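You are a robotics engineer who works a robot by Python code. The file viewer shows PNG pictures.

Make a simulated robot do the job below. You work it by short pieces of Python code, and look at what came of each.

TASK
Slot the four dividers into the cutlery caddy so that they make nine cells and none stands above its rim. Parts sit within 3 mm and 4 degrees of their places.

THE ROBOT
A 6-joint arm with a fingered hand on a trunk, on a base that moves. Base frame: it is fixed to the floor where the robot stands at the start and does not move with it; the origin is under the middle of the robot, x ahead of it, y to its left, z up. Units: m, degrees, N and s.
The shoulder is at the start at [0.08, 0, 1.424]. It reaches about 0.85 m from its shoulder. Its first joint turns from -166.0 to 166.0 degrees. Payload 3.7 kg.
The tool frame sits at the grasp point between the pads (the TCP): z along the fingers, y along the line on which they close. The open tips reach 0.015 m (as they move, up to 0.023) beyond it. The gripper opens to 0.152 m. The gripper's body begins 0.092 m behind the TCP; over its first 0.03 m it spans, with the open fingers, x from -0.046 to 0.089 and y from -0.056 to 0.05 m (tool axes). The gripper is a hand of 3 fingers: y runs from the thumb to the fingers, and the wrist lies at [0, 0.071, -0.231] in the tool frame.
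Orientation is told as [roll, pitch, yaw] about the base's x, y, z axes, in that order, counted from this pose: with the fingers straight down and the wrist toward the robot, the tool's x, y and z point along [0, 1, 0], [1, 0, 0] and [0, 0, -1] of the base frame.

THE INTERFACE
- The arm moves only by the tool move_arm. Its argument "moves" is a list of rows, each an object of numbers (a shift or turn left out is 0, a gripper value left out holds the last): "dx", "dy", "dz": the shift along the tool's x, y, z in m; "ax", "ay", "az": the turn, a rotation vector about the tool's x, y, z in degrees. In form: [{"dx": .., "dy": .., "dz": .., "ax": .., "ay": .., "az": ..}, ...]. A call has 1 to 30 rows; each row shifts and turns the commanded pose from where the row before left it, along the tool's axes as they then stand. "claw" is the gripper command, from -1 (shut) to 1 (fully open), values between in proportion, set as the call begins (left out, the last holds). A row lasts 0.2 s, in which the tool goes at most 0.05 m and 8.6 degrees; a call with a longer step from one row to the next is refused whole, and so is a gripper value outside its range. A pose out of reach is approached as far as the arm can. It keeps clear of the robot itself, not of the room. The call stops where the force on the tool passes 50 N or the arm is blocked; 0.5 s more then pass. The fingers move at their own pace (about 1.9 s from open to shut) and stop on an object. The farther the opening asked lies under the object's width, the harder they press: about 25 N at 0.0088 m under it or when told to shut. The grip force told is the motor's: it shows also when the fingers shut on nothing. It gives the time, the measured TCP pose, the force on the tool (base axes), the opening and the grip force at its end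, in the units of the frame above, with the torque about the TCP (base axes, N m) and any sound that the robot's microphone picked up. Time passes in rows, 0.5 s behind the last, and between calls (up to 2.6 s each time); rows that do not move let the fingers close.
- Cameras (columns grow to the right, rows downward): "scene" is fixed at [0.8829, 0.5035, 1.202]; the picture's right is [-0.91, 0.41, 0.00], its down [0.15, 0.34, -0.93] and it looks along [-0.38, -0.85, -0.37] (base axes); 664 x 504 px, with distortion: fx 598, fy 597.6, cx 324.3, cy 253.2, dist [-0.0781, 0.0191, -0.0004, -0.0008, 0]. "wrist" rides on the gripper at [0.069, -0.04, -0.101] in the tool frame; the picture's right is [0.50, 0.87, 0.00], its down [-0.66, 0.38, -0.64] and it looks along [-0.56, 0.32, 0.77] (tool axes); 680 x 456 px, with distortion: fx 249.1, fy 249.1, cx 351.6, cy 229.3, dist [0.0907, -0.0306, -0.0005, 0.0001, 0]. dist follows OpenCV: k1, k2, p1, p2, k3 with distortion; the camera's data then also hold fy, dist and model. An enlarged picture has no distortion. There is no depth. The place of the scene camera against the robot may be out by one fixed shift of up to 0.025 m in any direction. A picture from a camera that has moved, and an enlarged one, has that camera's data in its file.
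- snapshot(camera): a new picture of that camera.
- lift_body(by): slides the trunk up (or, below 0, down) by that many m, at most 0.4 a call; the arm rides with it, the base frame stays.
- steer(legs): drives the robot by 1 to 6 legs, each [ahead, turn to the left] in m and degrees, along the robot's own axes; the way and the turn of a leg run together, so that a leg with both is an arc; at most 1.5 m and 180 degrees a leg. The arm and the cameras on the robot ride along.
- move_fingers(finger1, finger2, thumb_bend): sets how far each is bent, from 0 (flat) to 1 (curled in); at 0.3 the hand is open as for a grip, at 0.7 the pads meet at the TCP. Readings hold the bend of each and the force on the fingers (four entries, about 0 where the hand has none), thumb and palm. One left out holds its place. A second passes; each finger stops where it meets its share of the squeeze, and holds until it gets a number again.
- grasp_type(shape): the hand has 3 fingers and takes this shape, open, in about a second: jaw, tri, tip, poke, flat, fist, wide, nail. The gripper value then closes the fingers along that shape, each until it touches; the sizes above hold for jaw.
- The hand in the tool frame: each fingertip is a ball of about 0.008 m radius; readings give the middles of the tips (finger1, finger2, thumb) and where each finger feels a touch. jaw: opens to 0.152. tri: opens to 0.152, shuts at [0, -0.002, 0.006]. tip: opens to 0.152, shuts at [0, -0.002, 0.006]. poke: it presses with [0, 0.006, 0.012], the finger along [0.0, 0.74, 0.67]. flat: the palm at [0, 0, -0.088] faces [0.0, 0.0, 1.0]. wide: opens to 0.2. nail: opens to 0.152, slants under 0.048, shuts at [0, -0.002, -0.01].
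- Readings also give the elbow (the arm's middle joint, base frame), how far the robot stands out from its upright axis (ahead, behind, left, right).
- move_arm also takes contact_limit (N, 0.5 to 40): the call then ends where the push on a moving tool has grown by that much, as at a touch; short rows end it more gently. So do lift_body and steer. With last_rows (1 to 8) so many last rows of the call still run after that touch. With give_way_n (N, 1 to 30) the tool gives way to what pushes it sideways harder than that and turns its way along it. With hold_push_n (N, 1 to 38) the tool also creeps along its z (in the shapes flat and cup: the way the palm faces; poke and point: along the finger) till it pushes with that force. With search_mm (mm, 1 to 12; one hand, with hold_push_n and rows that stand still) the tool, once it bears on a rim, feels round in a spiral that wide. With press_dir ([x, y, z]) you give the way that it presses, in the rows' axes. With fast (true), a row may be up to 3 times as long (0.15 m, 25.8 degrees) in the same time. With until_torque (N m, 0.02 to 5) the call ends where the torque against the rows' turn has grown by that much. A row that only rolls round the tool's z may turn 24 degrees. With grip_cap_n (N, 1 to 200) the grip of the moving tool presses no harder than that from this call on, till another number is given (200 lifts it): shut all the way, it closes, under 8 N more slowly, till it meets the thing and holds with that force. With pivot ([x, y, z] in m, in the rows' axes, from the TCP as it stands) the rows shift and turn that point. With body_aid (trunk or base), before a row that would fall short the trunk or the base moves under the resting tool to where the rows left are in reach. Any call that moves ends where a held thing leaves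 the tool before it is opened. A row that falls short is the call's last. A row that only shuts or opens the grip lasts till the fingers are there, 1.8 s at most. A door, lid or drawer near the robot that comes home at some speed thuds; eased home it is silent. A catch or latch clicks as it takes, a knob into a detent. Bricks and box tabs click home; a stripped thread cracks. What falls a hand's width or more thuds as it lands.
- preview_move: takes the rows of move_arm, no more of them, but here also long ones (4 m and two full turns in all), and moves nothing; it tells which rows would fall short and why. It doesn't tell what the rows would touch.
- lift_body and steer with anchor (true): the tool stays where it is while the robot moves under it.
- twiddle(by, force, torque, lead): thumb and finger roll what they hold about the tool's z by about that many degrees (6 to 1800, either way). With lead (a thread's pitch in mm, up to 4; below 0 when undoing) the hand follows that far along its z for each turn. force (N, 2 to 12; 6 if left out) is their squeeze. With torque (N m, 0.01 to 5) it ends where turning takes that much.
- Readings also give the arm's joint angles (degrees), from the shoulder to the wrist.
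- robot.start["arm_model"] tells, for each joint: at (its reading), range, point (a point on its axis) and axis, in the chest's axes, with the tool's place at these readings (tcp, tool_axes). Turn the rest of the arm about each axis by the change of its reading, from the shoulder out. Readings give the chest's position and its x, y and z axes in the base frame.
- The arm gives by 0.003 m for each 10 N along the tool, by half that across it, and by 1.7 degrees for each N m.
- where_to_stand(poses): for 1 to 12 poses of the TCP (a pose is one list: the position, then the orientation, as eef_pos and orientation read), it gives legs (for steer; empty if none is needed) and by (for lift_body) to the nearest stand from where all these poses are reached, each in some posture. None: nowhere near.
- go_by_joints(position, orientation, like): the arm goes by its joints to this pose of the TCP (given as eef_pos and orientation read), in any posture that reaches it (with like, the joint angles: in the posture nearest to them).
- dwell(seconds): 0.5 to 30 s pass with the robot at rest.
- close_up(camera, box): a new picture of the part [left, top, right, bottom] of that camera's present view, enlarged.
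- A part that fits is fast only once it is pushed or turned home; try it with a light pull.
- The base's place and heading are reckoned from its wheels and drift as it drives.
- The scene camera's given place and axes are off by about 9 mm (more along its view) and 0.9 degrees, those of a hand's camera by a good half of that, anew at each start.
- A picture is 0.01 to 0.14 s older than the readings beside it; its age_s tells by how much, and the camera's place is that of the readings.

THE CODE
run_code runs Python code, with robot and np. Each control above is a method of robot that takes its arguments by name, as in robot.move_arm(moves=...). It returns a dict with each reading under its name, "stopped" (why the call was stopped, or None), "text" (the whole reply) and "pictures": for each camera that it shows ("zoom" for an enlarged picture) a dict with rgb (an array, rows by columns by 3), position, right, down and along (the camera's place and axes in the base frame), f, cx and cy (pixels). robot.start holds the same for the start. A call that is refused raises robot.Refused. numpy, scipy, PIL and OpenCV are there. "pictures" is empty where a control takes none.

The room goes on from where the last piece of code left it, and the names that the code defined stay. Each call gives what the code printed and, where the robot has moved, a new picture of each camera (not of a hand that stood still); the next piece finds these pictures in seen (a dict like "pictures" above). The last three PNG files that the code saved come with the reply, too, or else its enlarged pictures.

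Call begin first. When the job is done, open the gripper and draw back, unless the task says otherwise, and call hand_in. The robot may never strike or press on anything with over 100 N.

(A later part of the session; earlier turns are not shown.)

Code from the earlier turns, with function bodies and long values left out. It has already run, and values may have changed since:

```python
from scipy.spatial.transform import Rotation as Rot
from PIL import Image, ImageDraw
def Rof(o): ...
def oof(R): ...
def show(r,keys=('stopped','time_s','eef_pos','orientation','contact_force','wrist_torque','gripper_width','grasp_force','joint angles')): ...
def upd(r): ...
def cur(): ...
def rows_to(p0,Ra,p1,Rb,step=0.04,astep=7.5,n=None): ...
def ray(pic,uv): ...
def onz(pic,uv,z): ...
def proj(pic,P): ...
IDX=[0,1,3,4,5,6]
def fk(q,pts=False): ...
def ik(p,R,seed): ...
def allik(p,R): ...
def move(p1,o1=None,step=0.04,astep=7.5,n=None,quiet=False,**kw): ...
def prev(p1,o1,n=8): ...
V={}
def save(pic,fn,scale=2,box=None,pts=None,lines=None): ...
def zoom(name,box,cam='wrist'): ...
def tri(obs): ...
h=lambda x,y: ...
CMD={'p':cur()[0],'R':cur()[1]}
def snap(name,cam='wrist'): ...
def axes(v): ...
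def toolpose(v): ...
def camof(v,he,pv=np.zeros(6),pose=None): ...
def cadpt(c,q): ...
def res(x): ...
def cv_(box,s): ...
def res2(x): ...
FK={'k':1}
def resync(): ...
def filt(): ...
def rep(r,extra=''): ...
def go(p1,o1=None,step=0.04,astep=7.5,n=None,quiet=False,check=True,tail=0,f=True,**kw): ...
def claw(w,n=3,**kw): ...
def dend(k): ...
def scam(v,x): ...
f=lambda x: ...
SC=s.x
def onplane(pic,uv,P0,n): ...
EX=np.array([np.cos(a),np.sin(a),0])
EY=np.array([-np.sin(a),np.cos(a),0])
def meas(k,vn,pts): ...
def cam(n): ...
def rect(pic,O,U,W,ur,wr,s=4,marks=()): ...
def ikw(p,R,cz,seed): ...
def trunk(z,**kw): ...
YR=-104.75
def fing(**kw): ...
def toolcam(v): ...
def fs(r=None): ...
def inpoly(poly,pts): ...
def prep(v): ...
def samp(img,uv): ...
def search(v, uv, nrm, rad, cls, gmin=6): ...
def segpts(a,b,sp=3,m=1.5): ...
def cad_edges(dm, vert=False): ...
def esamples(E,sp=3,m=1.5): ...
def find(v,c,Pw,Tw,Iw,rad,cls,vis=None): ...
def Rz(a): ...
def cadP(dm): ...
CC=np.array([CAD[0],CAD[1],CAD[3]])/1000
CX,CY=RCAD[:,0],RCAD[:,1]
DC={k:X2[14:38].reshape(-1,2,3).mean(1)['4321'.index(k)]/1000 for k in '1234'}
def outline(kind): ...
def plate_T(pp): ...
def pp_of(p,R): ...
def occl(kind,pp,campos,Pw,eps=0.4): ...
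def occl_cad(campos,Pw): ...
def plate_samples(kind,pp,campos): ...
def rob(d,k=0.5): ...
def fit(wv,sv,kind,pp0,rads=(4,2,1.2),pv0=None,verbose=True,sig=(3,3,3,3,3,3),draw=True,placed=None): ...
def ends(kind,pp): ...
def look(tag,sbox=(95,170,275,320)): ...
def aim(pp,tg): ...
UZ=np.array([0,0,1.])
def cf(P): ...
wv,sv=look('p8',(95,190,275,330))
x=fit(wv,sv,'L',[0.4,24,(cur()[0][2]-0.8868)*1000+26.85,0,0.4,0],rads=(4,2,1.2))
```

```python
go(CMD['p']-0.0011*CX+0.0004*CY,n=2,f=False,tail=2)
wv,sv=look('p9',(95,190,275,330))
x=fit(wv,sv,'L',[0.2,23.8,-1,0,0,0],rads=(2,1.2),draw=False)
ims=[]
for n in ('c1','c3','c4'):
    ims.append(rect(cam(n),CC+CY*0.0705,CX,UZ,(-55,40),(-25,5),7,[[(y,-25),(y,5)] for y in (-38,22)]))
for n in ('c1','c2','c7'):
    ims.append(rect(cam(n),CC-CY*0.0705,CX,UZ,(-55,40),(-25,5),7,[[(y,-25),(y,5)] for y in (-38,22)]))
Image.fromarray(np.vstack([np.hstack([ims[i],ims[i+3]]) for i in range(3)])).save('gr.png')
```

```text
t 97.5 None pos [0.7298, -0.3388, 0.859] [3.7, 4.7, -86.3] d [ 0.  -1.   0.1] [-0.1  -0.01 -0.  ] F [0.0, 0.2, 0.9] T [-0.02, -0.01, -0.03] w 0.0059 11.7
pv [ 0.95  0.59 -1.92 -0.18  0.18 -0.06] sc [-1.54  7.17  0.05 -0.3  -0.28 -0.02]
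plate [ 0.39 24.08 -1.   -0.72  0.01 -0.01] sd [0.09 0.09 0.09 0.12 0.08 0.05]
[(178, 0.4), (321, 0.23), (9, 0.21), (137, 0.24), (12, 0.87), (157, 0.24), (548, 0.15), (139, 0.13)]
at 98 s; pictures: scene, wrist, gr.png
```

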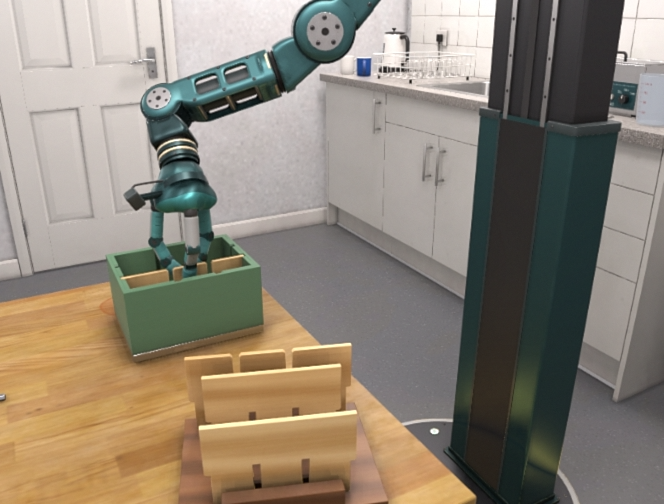

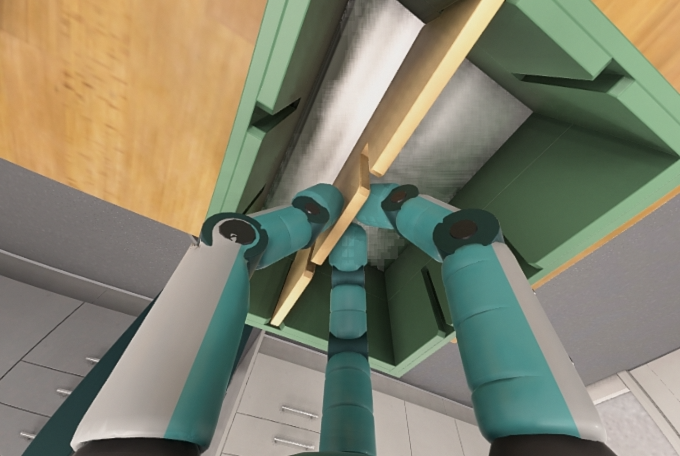

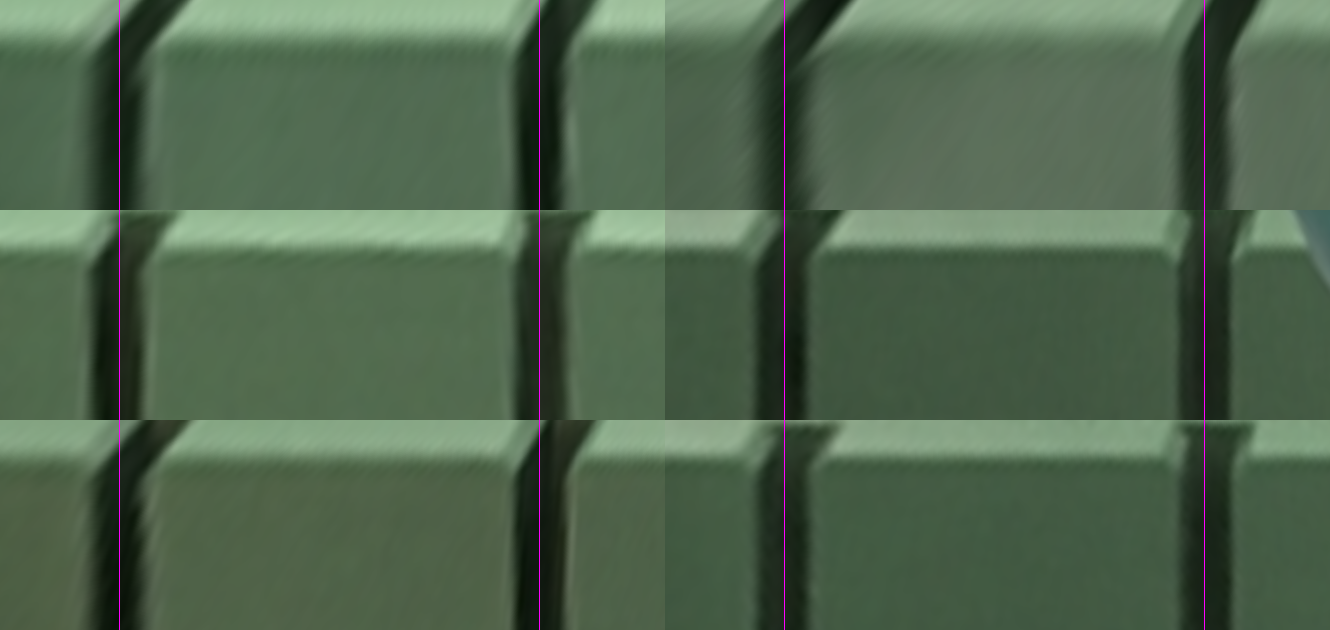

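```python
fing(finger1=0.635,finger2=0.635,thumb_bend=0.645)
r=go(CMD['p']+[0,0,0.03],step=0.004,contact_limit=3.0,f=False)
r=go([0.76,-0.31,0.95],[0,0,-125],step=0.02)
PLACED=[]
snap('k1');zoom('k1a',[260,40,520,260]);zoom('k1s',(95,190,275,330),'scene')
x=fit(['k1','k1a'],['k1s'],'L',[0.2,23.8,-1,0,0,0],rads=(3,2,1.2));ends('L',x[12:])
PLACED=[('L',x[12:].copy())]
```

```text
t 98.6 None pos [0.7297, -0.3388, 0.8589] [3.7, 4.7, -86.3]  F [-0.3, -0.1, -0.3] T [0.0, -0.01, 0.0] w 0.0214 0.1
  tips [[0.0191, 0.0108, 0.0059], [-0.0189, 0.011, 0.0065], [0.0, -0.0197, 0.007]] [0.63, 0.63, 0.64] [0.1, 0.0, 0.0, 0.0, 0.0, 0.1] None
t 100.5 None pos [0.7288, -0.3376, 0.8894] [3.8, 4.7, -86.3] d [-1.   0.2  0.5] [-0.09 -0.11 -0.01] F [-0.2, 0.5, -0.2] T [-0.02, 0.03, -0.03] w 0.022 0.1
t 102.2 None pos [0.7598, -0.3092, 0.9504] [-0.1, -0.1, -125.1] d [-0.2  0.8  0.4] [-0.02  0.14 -0.1 ] F [0.2, -0.2, 0.0] T [0.03, 0.03, -0.01] w 0.022 0.0
pv [-0.22  0.78  0.13  0.55 -0.03 -0.1 ] sc [-1.76  7.42 -0.41 -0.33 -0.26  0.01]
plate [-0.11 23.39 -1.1   0.42  0.02 -0.01] sd [0.12 0.09 0.09 0.15 0.09 0.05]
[(397, 0.18), (247, 0.23), (262, 0.33), (257, 0.17), (616, 0.16), (151, 0.13)]
  top [[94.3, 23.4, -1.1], [-94.5, 23.4, -1.1]]
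  ear [[94.3, 23.8, -57.1], [-94.5, 23.8, -57.1]]
  bot [[88.3, 24.1, -98.1], [-88.5, 24.1, -98.1]]
at 102 s; pictures: scene, wrist, fit.png
```

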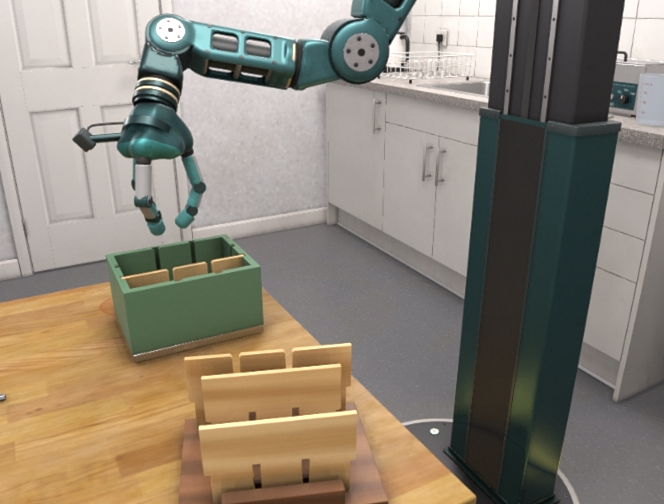

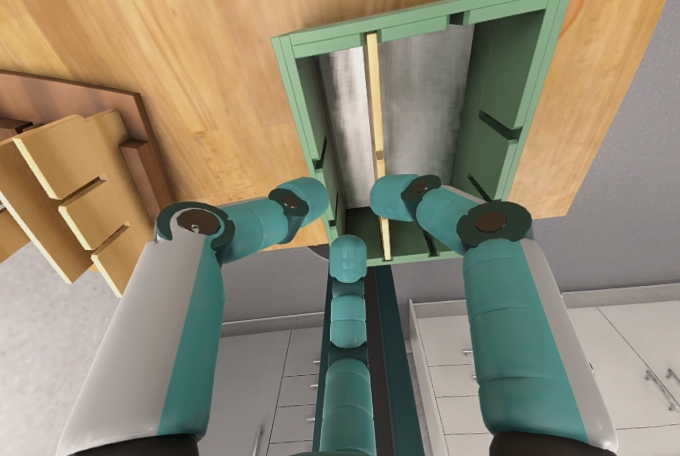

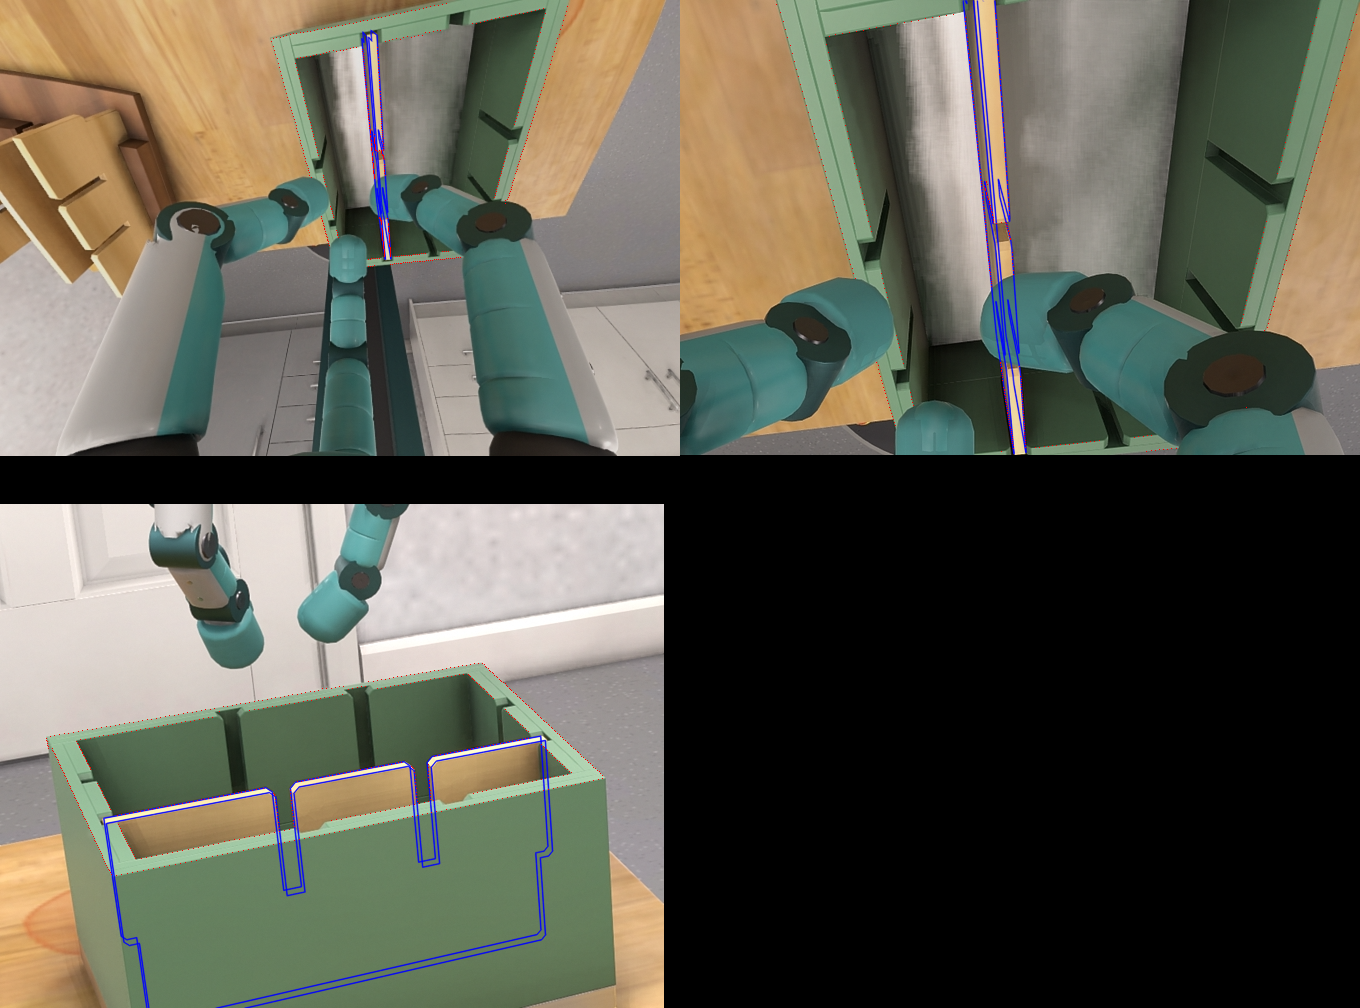

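```python
def tilt(t): return Rot.from_euler('y',-t,degrees=True).as_matrix()
def turnpath():
    W=[]
    for yaw in np.linspace(-104.75,93.5,30):
        s=(yaw+104.75)/198.25
        t=32*max(0,np.cos(np.radians(yaw*0.87)))**0.8 if s<1 else 0
        t*=min(1,s*8,(1-s)*4)
        W.append((np.array([0.74+0.04*np.sin(np.pi*s),-0.12-0.2*s,1.01]),tilt(t)@Rof([0,0,yaw]),yaw,t))
    return W
q=np.array([-10,25,0,80,35,-90,120.])
for p_,R_,yaw,t in turnpath():
    q,e=ikw(p_,R_,1.475,q)
    low=min((p_+R_@np.array([sx*0.1,0,0.093]))[2] for sx in (1,-1))
    print(round(yaw),round(t),q[IDX].round(),round(e,3),round(low,3))
```

```text
-105 0 [-10.  26.  84.  35. -89. 123.] 0.0 0.917
-98 1 [ -9.  27.  82.  37. -92. 116.] 0.0 0.915
-91 5 [ -8.  27.  83.  38. -94. 108.] 0.0 0.909
-84 10 [ -8.  25.  85.  39. -96.  99.] 0.0 0.901
-77 15 [ -7.  23.  87.  38. -97.  91.] 0.0 0.895
-71 18 [  -6.   23.   88.   37. -100.   83.] 0.0 0.893
-64 20 [  -6.   23.   88.   36. -103.   76.] 0.0 0.892
-57 23 [  -5.   24.   88.   34. -105.   69.] 0.0 0.892
-50 25 [  -5.   24.   87.   31. -108.   61.] 0.0 0.893
-43 27 [  -5.   24.   87.   28. -110.   54.] 0.0 0.896
-36 28 [  -5.   24.   87.   25. -112.   47.] 0.0 0.9
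-30 29 [  -5.   24.   87.   21. -114.   40.] 0.0 0.905
-23 30 [  -5.   24.   87.   17. -115.   33.] 0.011 0.91
-16 31 [  -5.   24.   86.   12. -115.   25.] 0.027 0.916
-9 32 [  -6.   24.   85.    8. -115.   18.] 0.041 0.923
-2 32 [  -6.   24.   85.    3. -115.   11.] 0.051 0.929
5 32 [  -6.   24.   84.   -2. -115.    3.] 0.058 0.927
11 32 [  -6.   24.   84.   -7. -115.   -4.] 0.061 0.92
18 31 [  -6.   24.   84.  -12. -115.  -11.] 0.061 0.914
25 30 [  -6.   24.   85.  -17. -115.  -19.] 0.058 0.908
32 29 [  -6.   23.   85.  -21. -115.  -27.] 0.051 0.903
39 28 [  -6.   23.   86.  -25. -115.  -35.] 0.039 0.899
46 25 [  -6.   24.   86.  -30. -115.  -43.] 0.031 0.895
52 20 [  -6.   26.   83.  -33. -115.  -52.] 0.034 0.896
59 15 [  -5.   27.   81.  -36. -115.  -61.] 0.025 0.898
66 11 [  -5.   28.   80.  -39. -115.  -71.] 0.007 0.902
73 7 [  -4.   29.   79.  -41. -114.  -79.] 0.0 0.906
80 4 [  -4.   29.   79.  -42. -111.  -87.] 0.0 0.911
87 1 [  -3.   28.   80.  -42. -108.  -95.] 0.0 0.914
94 0 [  -2.   27.   83.  -42. -105. -102.] 0.0 0.917
at 102 s; pictures: none, as the robot has not moved
```

```python
def turnpath():
    W=[]
    for yaw in np.linspace(-104.75,93.5,30):
        s=(yaw+104.75)/198.25
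        t=30*np.sin(np.pi*s)**1.0
        W.append((np.array([0.735+0.15*np.sin(np.pi*s),-0.12-0.2*s,1.005]),tilt(t)@Rof([0,0,yaw]),yaw,t))
    return W
q=np.array([-10,25,0,80,35,-90,120.])
for p_,R_,yaw,t in turnpath()[::2]:
    q,e=ikw(p_,R_,1.475,q)
    low=min((p_+R_@np.array([sx*0.1,0,0.093]))[2] for sx in (1,-1))
    print(round(yaw),round(t),q[IDX].round(),round(e,3),round(low,3))
G=DC['1']+0.006*EX
go([*(G-0.002*EY)[:2],0.94],[0,0,YR],step=0.03)
trunk(1.43)
r=fing(finger1=0.635,finger2=0.635,thumb_bend=0.63)
go([*(G-0.002*EY)[:2],0.885],[0,0,YR],step=0.01)
snap('g1');zoom('g1a',[330,0,560,154]);zoom('g1b',[225,170,455,324]);zoom('g1s',(165,320,385,480),'scene')
pp0=pp_of(DC['1'],Rz(-14.75+180))
x=fit(['g1','g1a','g1b'],[],'L',pp0,rads=(3,2,1.2),sig=(2,2,.5,2,.5,1));print(pp0)
```

```text
-105 0 [-11.  25.  84.  35. -89. 123.] 0.0 0.912
-91 6 [ -8.  28.  78.  38. -91. 105.] 0.0 0.901
-77 13 [ -6.  32.  71.  38. -94.  87.] 0.0 0.893
-64 18 [ -5.  36.  64.  35. -96.  70.] 0.0 0.889
-50 23 [ -4.  40.  57.  30. -98.  54.] 0.0 0.89
-36 27 [ -4.  44.  50.  23. -98.  39.] 0.0 0.895
-23 29 [ -4.  47.  45.  15. -98.  26.] 0.0 0.905
-9 30 [ -4.  48.  42.   7. -99.  14.] 0.0 0.917
5 30 [  -4.   49.   41.   -2. -100.    2.] 0.0 0.92
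18 28 [  -5.   47.   44.  -11. -103.  -10.] 0.0 0.908
32 25 [  -5.   45.   49.  -19. -106.  -24.] 0.0 0.898
46 21 [  -5.   41.   56.  -27. -108.  -40.] 0.0 0.893
59 15 [  -5.   37.   64.  -35. -109.  -57.] 0.0 0.892
73 10 [  -4.   32.   72.  -40. -108.  -75.] 0.0 0.897
87 3 [  -3.   28.   79.  -42. -106.  -93.] 0.0 0.907
t 104.6 None pos [0.7004, -0.0519, 0.9388] [0.0, 0.1, -104.8] d [-1.5  2.4 -1.2] [ 0.1  -0.03 -0.05] F [-0.6, -0.4, -0.2] T [0.01, 0.03, -0.03] w 0.0213 0.0
t 105.6 None pos [0.6994, -0.052, 0.9074] [0.0, 0.1, -104.8] [0.2127, -0.2883, 1.4312] F [-0.7, 0.2, -0.1] T [-0.03, -0.04, -0.03] w 0.0213 0.0
t 106.5 None pos [0.6995, -0.0521, 0.9071] [0.0, 0.1, -104.8]  F [0.9, 1.0, -0.4] T [0.02, 0.01, -0.01] w 0.0224 0.1
  tips [[0.0191, 0.0108, 0.0059], [-0.0189, 0.011, 0.0065], [0.0003, -0.0212, 0.0081]] [0.63, 0.63, 0.64] [0.0, 0.0, 0.0, 0.0, 0.0, 0.0] None
t 107.6 None pos [0.7022, -0.054, 0.8838] [-0.1, 0.1, -104.9] d [ 0.3  0.3 -1.2] [ 0.12  0.07 -0.15] F [-0.2, -0.1, -0.2] T [-0.05, -0.04, -0.01] w 0.0224 0.1
pv [-0.28  0.39 -0.92  0.19 -0.02 -0.17] sc [0. 0. 0. 0. 0. 0.]
plate [-19.49 308.66  -1.02   0.     0.   161.75] sd [2.  2.  0.5 2.  0.5 1. ]
[(134, 0.14), (0, 0), (0, 0), (0, 0), (0, 0), (0, 0)]
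[-19.488885   308.65810152  -1.02273794   0.           0.         161.74844534]
at 108 s; pictures: scene, wrist, fit.png
```

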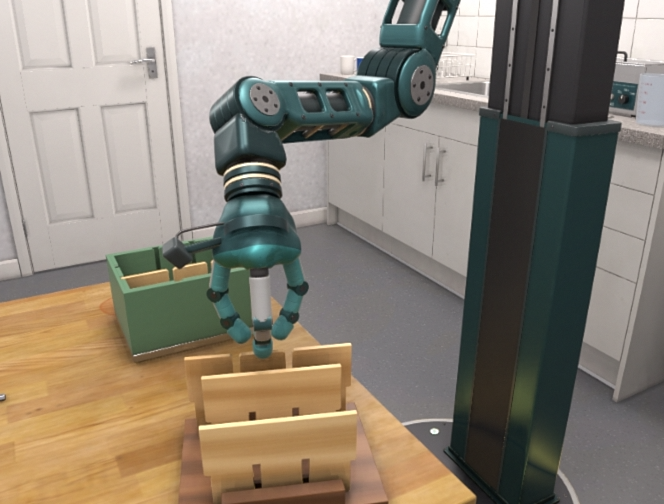

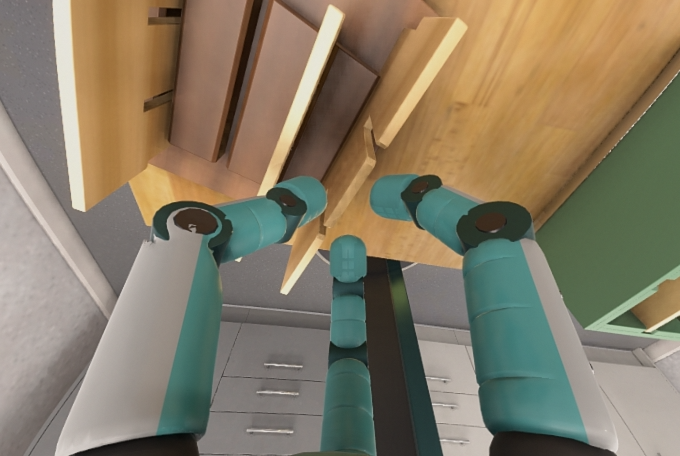

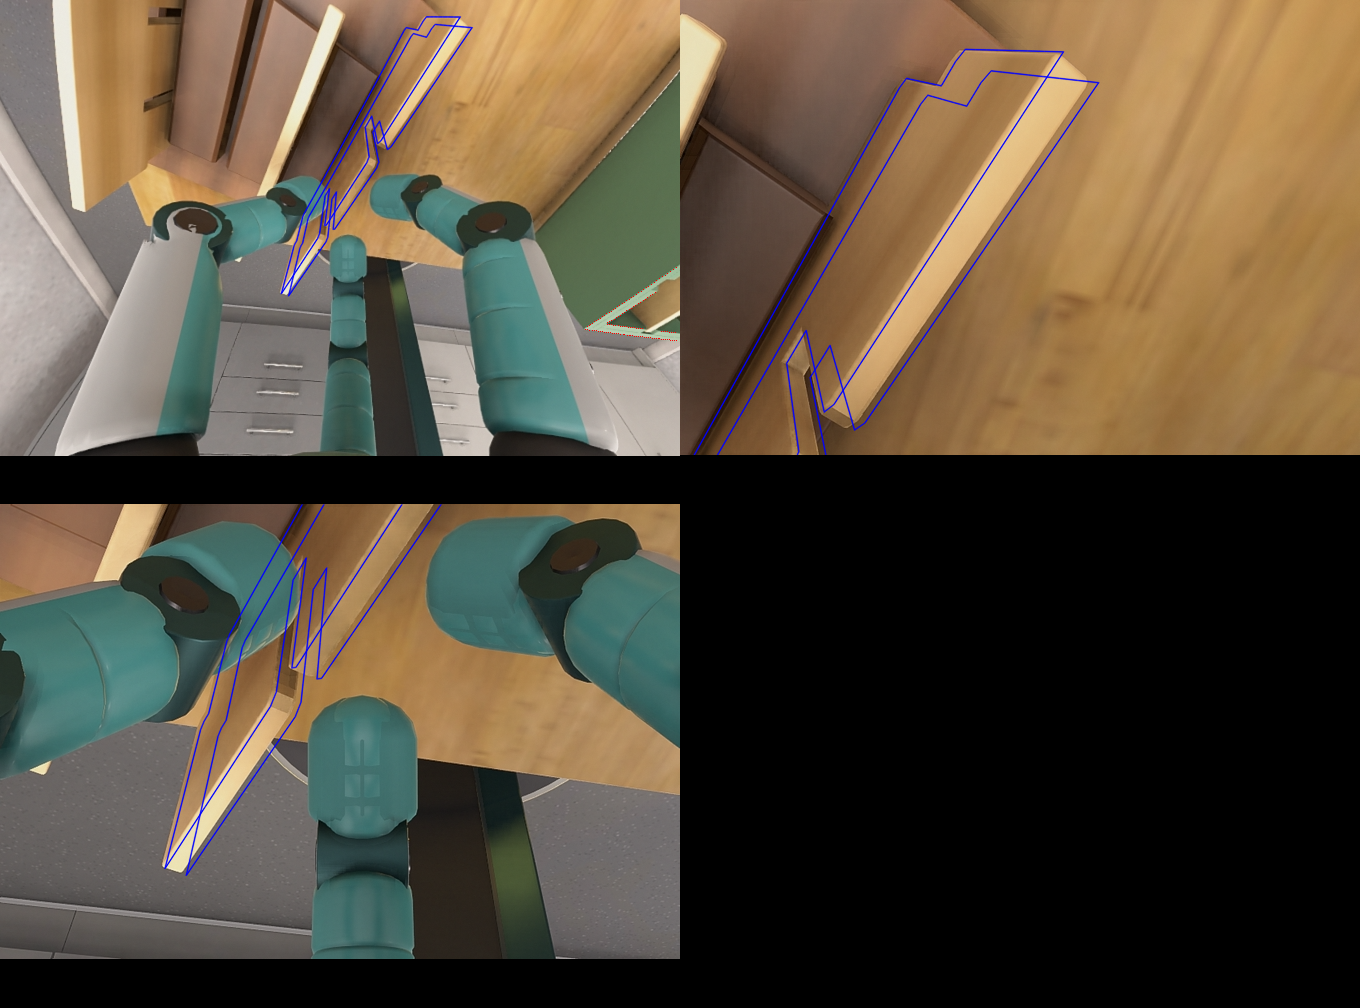

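```python
r=go([*(G-0.001*EY)[:2],0.8555],[0,0,YR],step=0.003,contact_limit=3.0);fs()
if not r['stopped']:
    fing(finger1=0.642,finger2=0.642)
    fing(thumb_bend=0.70)
    fing(thumb_bend=0.73)
    fing(finger1=0.655,finger2=0.655)
zoom('w3',[260,130,460,290]);save(V['w3'],'w3.png',1)
```

```text
t 109.9 None pos [0.7029, -0.053, 0.8537] [-0.1, 0.1, -104.9] d [ 0.7  0.3 -1.8] [ 0.12  0.07 -0.15] F [0.0, -0.8, -0.7] T [0.0, -0.02, -0.01] w 0.0224 0.1
  tips [[0.0191, 0.0108, 0.0059], [-0.0189, 0.011, 0.0065], [0.0003, -0.0212, 0.0081]] [0.0, 0.0, 0.1, 0.0, 0.0, 0.0] None None
t 110.8 None pos [0.703, -0.053, 0.8539] [0.0, 0.1, -104.9]  F [0.7, -0.1, -0.4] T [0.01, 0.02, 0.01] w 0.0205 0.0
  tips [[0.0177, 0.0104, 0.0061], [-0.017, 0.0102, 0.0063], [0.0003, -0.0212, 0.0081]] [0.64, 0.64, 0.64] [0.1, 0.1, 0.1, 0.1, 0.0, 0.0] None
t 112.1 None pos [0.7031, -0.053, 0.8537] [0.0, 0.1, -104.9]  F [-0.1, 0.8, 0.3] T [0.0, -0.01, -0.02] w 0.0106 6.7
  tips [[0.0179, 0.01, 0.0061], [-0.0182, 0.0105, 0.0061], [-0.0007, -0.008, 0.0054]] [0.64, 0.64, 0.7] [3.2, 3.5, 0.0, 0.1, 6.6, 0.1] [[0.0176, 0.0037, 0.0058], [-0.0182, 0.0047, 0.0057], [-0.0002, -0.0012, 0.0056]]
t 112.9 None pos [0.703, -0.0533, 0.8535] [0.0, 0.0, -104.9]  F [-0.5, -1.5, 0.1] T [-0.03, -0.01, 0.01] w 0.0099 17.0
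  tips [[0.0191, 0.0108, 0.0076], [-0.0179, 0.0097, 0.0072], [-0.0002, -0.0064, 0.0058]] [0.63, 0.63, 0.7] [8.2, 9.0, 0.0, 0.0, 16.5, 0.0] [[0.0171, 0.0053, 0.0066], [-0.0176, 0.0054, 0.0059], [0.0, -0.0013, 0.0046]]
t 113.9 None pos [0.7033, -0.0529, 0.8541] [-0.1, 0.1, -104.9]  F [0.4, 0.2, 0.3] T [0.02, 0.03, -0.01] w 0.0084 20.8
  tips [[0.0157, 0.0092, 0.0063], [-0.0159, 0.0086, 0.0077], [0.0003, -0.0074, 0.0065]] [0.64, 0.64, 0.7] [10.1, 10.3, 0.0, 0.0, 20.5, 0.0] [[0.0155, 0.0045, 0.0055], [-0.0158, 0.0039, 0.0076], [-0.0001, -0.0017, 0.0075]]
at 114 s; pictures: scene, wrist, w3.png
```

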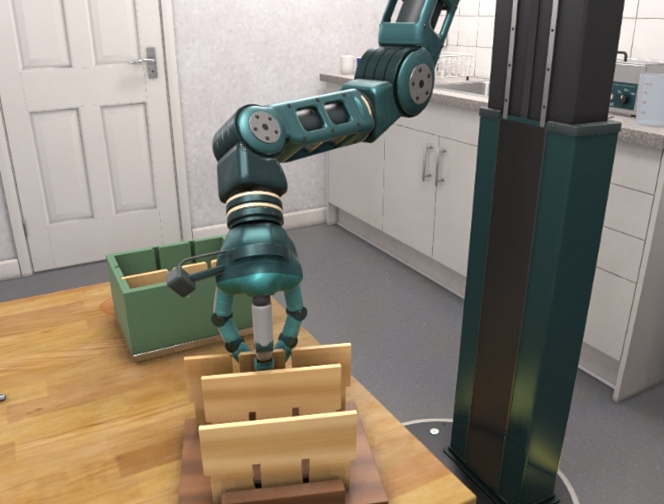

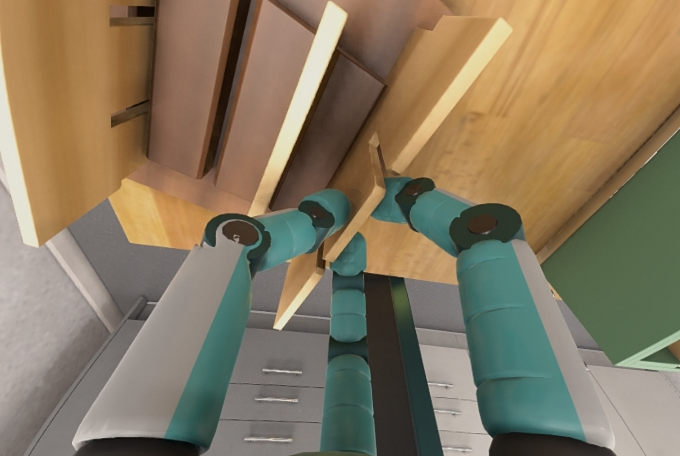

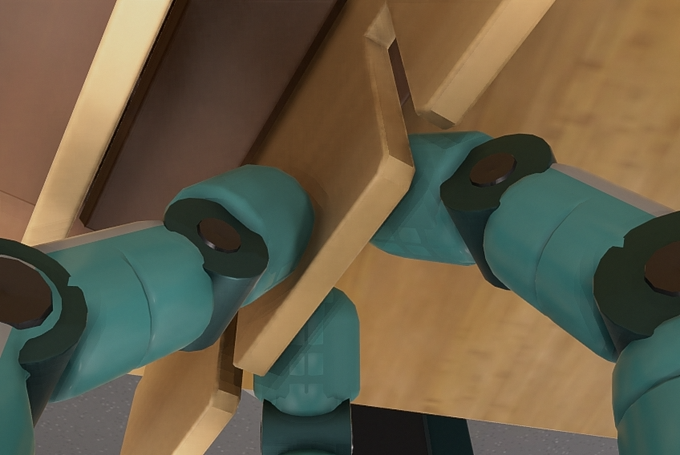

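```python
p=CMD['p'].copy();p[2]=0.895
r=go(p,step=0.004,contact_limit=6.0);fs()
assert not r['stopped']
p[2]=0.965;r=go(p,step=0.01);fs()
trunk(1.473)
W=turnpath()
r=go(W[0][0],W[0][1],step=0.015);fs()
rows=[];pa,Ra=CMD['p'],CMD['R']
for p_,R_,_,_ in W[1:]:
    rows+=rows_to(pa,Ra,p_,R_,n=2);pa,Ra=p_,R_
print(len(rows),max(np.linalg.norm([q['ax'],q['ay'],q['az']]) for q in rows))
r1=[];pa,Ra=CMD['p'],CMD['R']
for p_,R_,_,_ in W[1:]:
    r1+=rows_to(pa,Ra,p_,R_,n=1);pa,Ra=p_,R_
print(robot.preview_move(moves=r1)['text'])
```

```text
t 116.3 None pos [0.7031, -0.0525, 0.8937] [0.1, 0.1, -105.0] d [ 0.8  0.8 -1.3] [ 0.05 -0.14 -0.22] F [-0.4, 0.2, -0.3] T [-0.02, 0.0, -0.02] w 0.0084 20.7
  tips [[0.0173, 0.009, 0.0059], [-0.018, 0.0098, 0.0075], [-0.0004, -0.0068, 0.0044]] [10.2, 10.7, 0.0, 0.0, 20.6, 0.0] [[0.0169, 0.0045, 0.0052], [-0.0174, 0.0034, 0.0064], [-0.0003, -0.0023, 0.0047]] None
t 118.2 None pos [0.7025, -0.0535, 0.9641] [0.1, 0.0, -104.8] d [ 0.2 -0.2 -0.9] [-0.06 -0.09  0.02] F [-0.3, 0.3, -0.1] T [-0.02, 0.0, 0.02] w 0.0084 20.6
  tips [[0.0173, 0.009, 0.0059], [-0.018, 0.0098, 0.0075], [-0.0004, -0.0068, 0.0044]] [10.2, 10.6, 0.0, 0.0, 20.8, 0.0] [[0.0164, 0.0042, 0.0043], [-0.0169, 0.0043, 0.007], [0.0003, -0.0016, 0.0048]] None
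t 119.4 None pos [0.7039, -0.0522, 1.0061] [0.0, 0.0, -104.8] [0.2137, -0.2867, 1.4717] F [0.2, 0.7, -0.9] T [0.0, 0.0, 0.01] w 0.0084 20.7
t 120.9 None pos [0.7353, -0.1205, 1.0052] [0.1, 0.0, -104.8] d [ 0.3 -0.5  0.2] [-0.03 -0.1  -0.05] F [-0.2, -1.0, -0.5] T [-0.02, -0.01, -0.01] w 0.0084 20.4
  tips [[0.0173, 0.009, 0.0059], [-0.018, 0.0098, 0.0075], [-0.0004, -0.0068, 0.0044]] [10.2, 10.7, 0.0, 0.0, 20.8, 0.0] [[0.0175, 0.0039, 0.0054], [-0.0169, 0.0043, 0.0059], [0.0002, -0.0022, 0.0052]] None
58 3.78333623380183
every row is in reach
fingertips at the last pose, as now bent (base frame): [[0.718, -0.311, 1.0], [0.752, -0.309, 0.998], [0.736, -0.327, 1.002]]
at 121 s; pictures: scene, wrist
```

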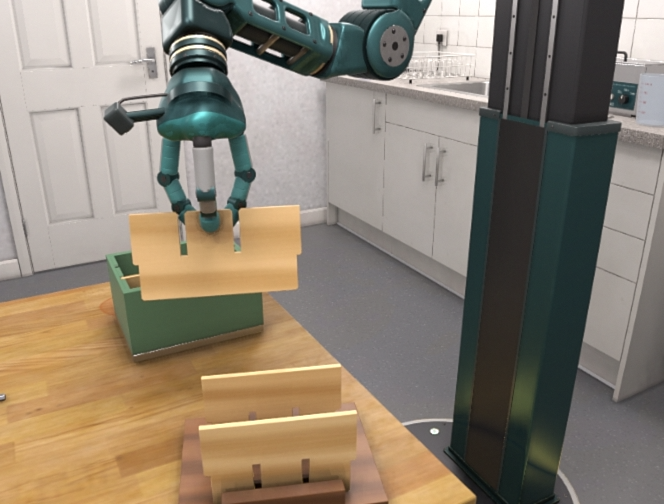

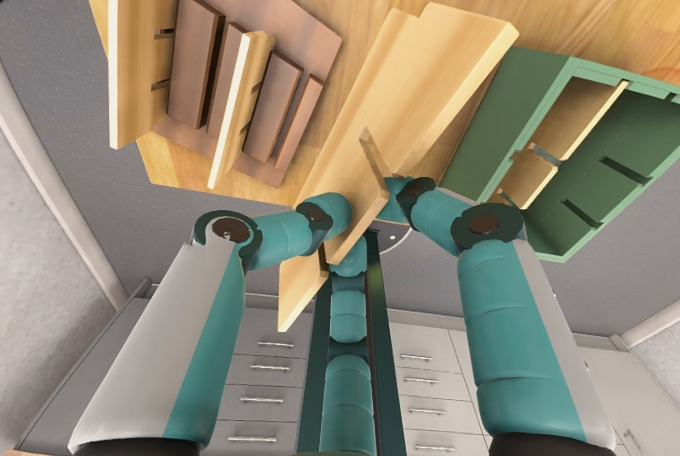

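```python
r=upd(robot.move_arm(moves=rows[:30]));rep(r);fs();print(r['joint angles'])
assert not r['stopped']
snap('mid','scene');save(V['mid'],'mid.png',1)
r=upd(robot.move_arm(moves=rows[30:]));rep(r);fs();print(r['joint angles'])
CMD['p'],CMD['R']=W[-1][0].copy(),W[-1][1].copy();FK['k']=2;filt()
```

```text
t 127.3 None pos [0.8842, -0.2236, 1.0051] [1.0, -30.0, -2.4]  F [0.7, 0.0, 0.4] T [0.01, 0.02, 0.01] w 0.0083 21.3
  tips [[0.0173, 0.009, 0.0059], [-0.018, 0.0098, 0.0075], [-0.0004, -0.0068, 0.0044]] [10.4, 10.5, 0.1, 0.0, 21.0, 0.0] [[0.0173, 0.0041, 0.0048], [-0.018, 0.0043, 0.0067], [-0.0006, -0.0017, 0.0054]] None
[-4.2, 48.2, 0.0, 42.9, 2.3, -100.8, 8.3]
t 133.3 None pos [0.737, -0.3201, 1.0056] [-0.3, 0.4, 93.9]  F [-0.9, -0.9, -1.0] T [0.04, 0.0, -0.04] w 0.0084 21.6
  tips [[0.0173, 0.009, 0.0059], [-0.018, 0.0098, 0.0075], [-0.0004, -0.0068, 0.0044]] [10.3, 10.6, 0.0, 0.0, 20.8, 0.0] [[0.0172, 0.0038, 0.0048], [-0.0168, 0.0039, 0.0064], [-0.0006, -0.0018, 0.0047]] None
[-2.7, 26.0, 0.0, 84.0, -42.1, -105.5, -102.3]
at 133 s; pictures: scene, wrist, mid.png
```

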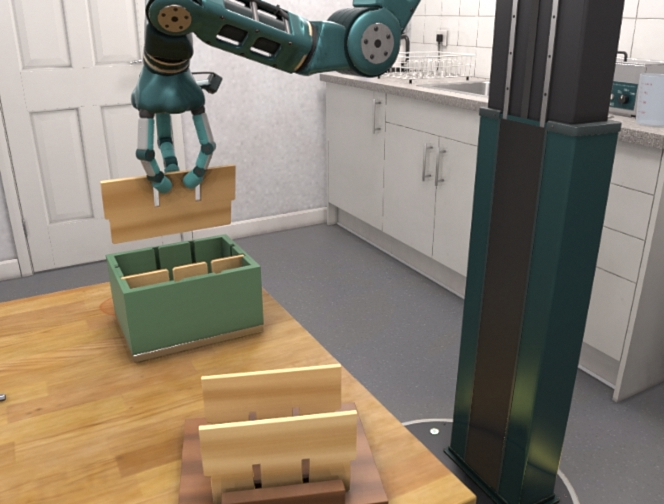

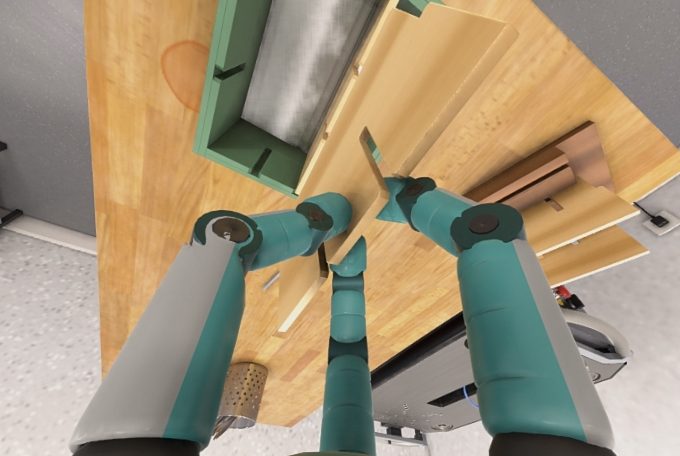

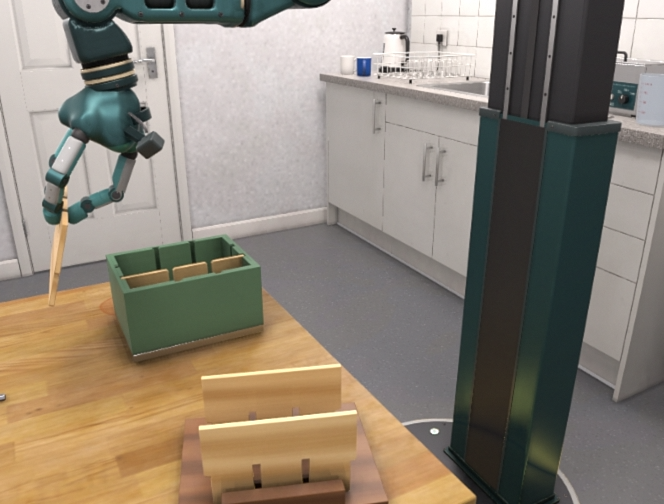

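```python
T=CC-0.014*CY-0.006*CX
r=go([T[0],T[1],0.975],[0,0,93.5],step=0.01,tail=2);fs()
def look(tag,sbox=(95,170,275,320)):
    snap(tag);zoom(tag+'a',[300,0,530,154]);zoom(tag+'b',[225,180,455,334]);zoom(tag+'s',sbox,'scene')
    return [tag,tag+'a',tag+'b'],[tag+'s']
wv,sv=look('q1',(85,160,275,310))
SC=SC+np.array([-1.6,6.5,-0.4,-0.31,-0.26,0.01])
p,R=cur()
Rp=R@Rot.from_euler('x',10,degrees=True).as_matrix()@np.diag([-1,1,-1.])
pp0=pp_of(p+R@np.array([-0.006,0.003,-0.0065]),Rp);print(pp0)
x=fit(wv,sv,'L',pp0,rads=(10,7,4,2,1.2),sig=(3,3,3,5,3,3));ends('L',x[12:])
```

```text
t 135.2 None pos [0.7306, -0.3726, 0.9753] [-0.3, 0.1, 93.8] d [ 0.8 -0.5  0.3] [-0.08 -0.31  0.3 ] F [0.2, 0.3, -1.0] T [-0.03, 0.0, 0.0] w 0.0084 20.6
  tips [[0.0173, 0.009, 0.0059], [-0.018, 0.0098, 0.0075], [-0.0004, -0.0068, 0.0044]] [10.3, 10.5, 0.0, 0.1, 20.7, 0.1] [[0.0169, 0.0033, 0.0051], [-0.0164, 0.004, 0.0067], [-0.0002, -0.0027, 0.0043]] [-0.04, 0.02, -0.9]
[  0.72021816 -11.55420942 119.83266223 -10.09986147  -0.30472167   0.24553114]
pv [ 0.21 -0.29 -1.28  0.27  0.    0.06] sc [-0.76  0.73 -0.07 -0.02 -0.02  0.02]
plate [  1.43 -11.01 119.36 -11.83   0.1    0.76] sd [0.14 0.21 0.08 0.09 0.06 0.04]
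[(332, 0.2), (362, 0.29), (93, 0.52), (181, 0.23), (121, 0.75), (149, 0.4), (616, 0.17), (398, 0.51)]
  top [[95.8, -9.8, 119.2], [-93.0, -12.2, 119.5]]
  ear [[95.9, -21.3, 64.4], [-92.9, -23.7, 64.7]]
  bot [[89.9, -29.8, 24.3], [-86.9, -32.0, 24.6]]
at 135 s; pictures: scene, wrist, fit.png
```

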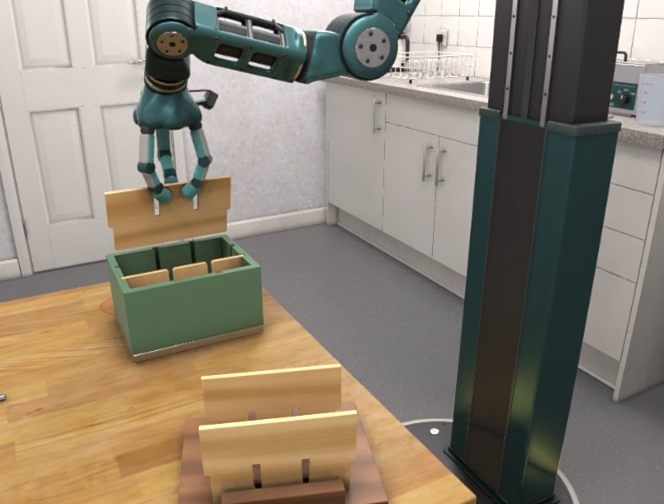

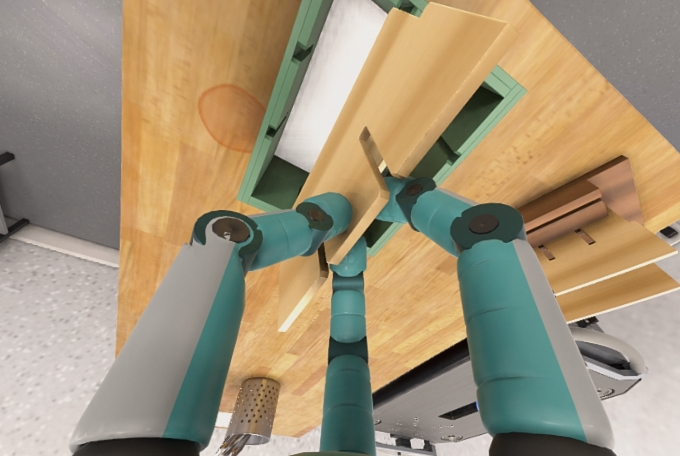

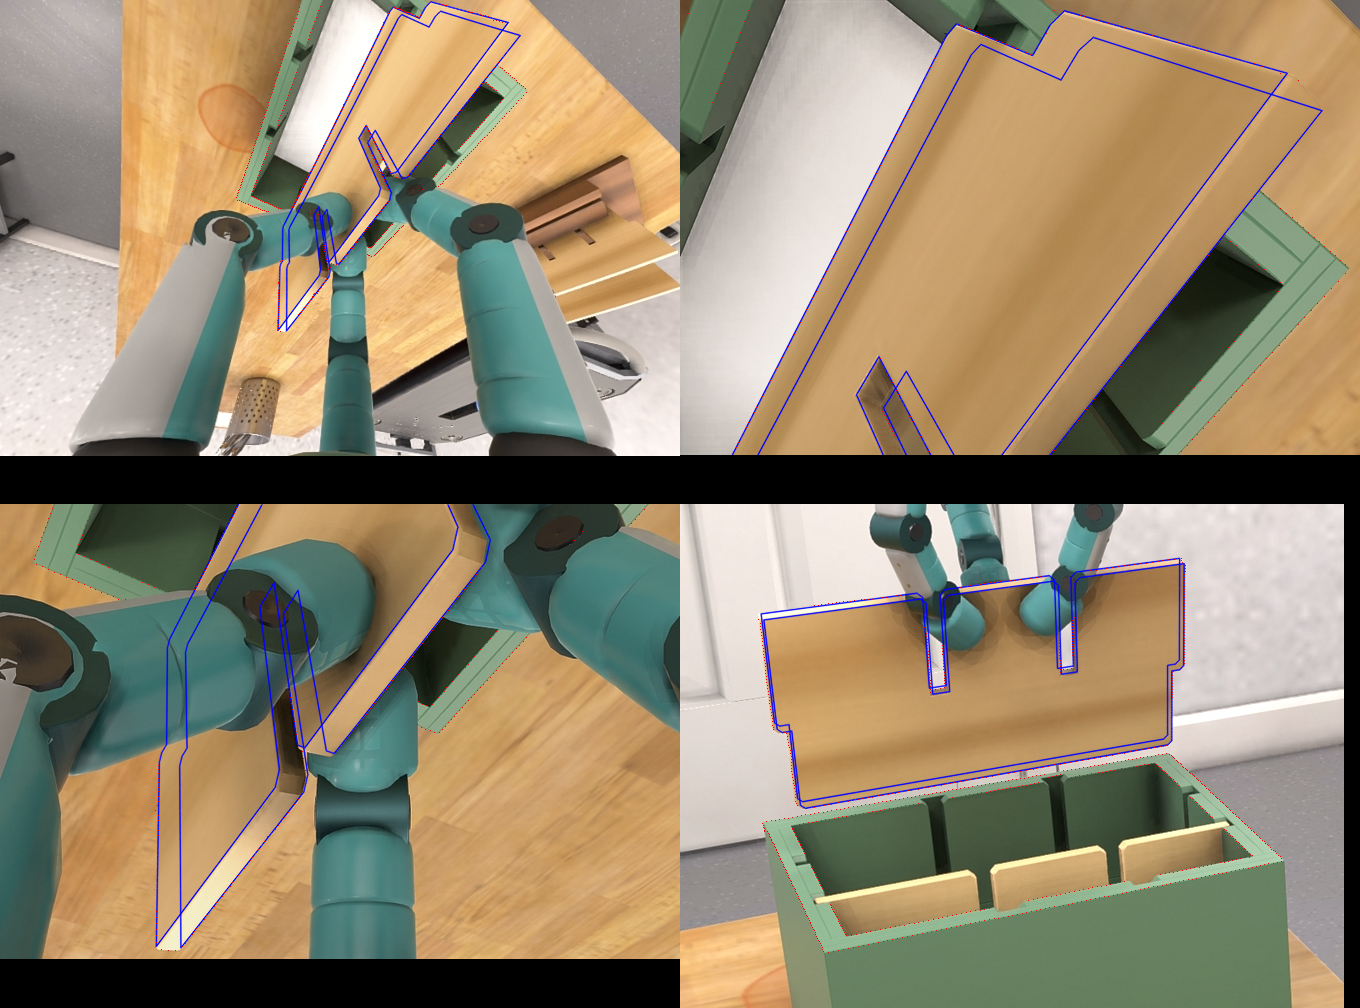

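```python
tg=np.array([0,-24.1,104,0,0,0.]);pn,Rn=aim(x[12:],tg);print(pn,oof(Rn))
print(robot.preview_move(moves=rows_to(CMD['p'],CMD['R'],pn,Rn,n=4)+rows_to(pn,Rn,pn-[0,0,0.11],Rn,n=8))['text'])
r=go(pn,Rn,n=8,tail=2,f=False);print(r['joint angles'])
wv,sv=look('q2',(85,160,275,310))
x=fit(wv,sv,'L',tg,rads=(6,4,2,1.2));ends('L',x[12:])
```

```text
[ 0.72925403 -0.38389261  0.95921112] [ -0.03653899 -11.80686561  92.8209345 ]
every row is in reach
fingertips at the last pose, as now bent (base frame): [[0.712, -0.374, 0.846], [0.746, -0.372, 0.844], [0.73, -0.39, 0.845]]
t 137.3 None pos [0.7295, -0.3846, 0.9593] [0.2, -11.8, 92.8] d [ 0.2 -0.7  0.1] [-0.02  0.23  0.03] F [-0.2, 0.0, -0.1] T [0.03, 0.0, 0.04] w 0.0084 20.9
[12.2, 25.7, 0.0, 76.5, -27.5, -94.8, -107.3]
pv [-0.34 -0.56 -1.2   0.33  0.07  0.09] sc [-0.98  0.89 -0.44 -0.03  0.01  0.05]
plate [ -0.58 -24.4  103.52   0.13   0.57  -0.07] sd [0.17 0.22 0.13 0.1  0.06 0.05]
[(271, 0.36), (360, 0.33), (70, 0.52), (183, 0.23), (64, 0.38), (139, 0.33), (422, 0.2), (416, 1.08)]
  top [[93.8, -24.5, 102.6], [-95.0, -24.3, 104.5]]
  ear [[93.3, -24.4, 46.6], [-95.5, -24.2, 48.5]]
  bot [[86.8, -24.3, 5.6], [-89.9, -24.1, 7.4]]
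at 137 s; pictures: scene, wrist, fit.png
```

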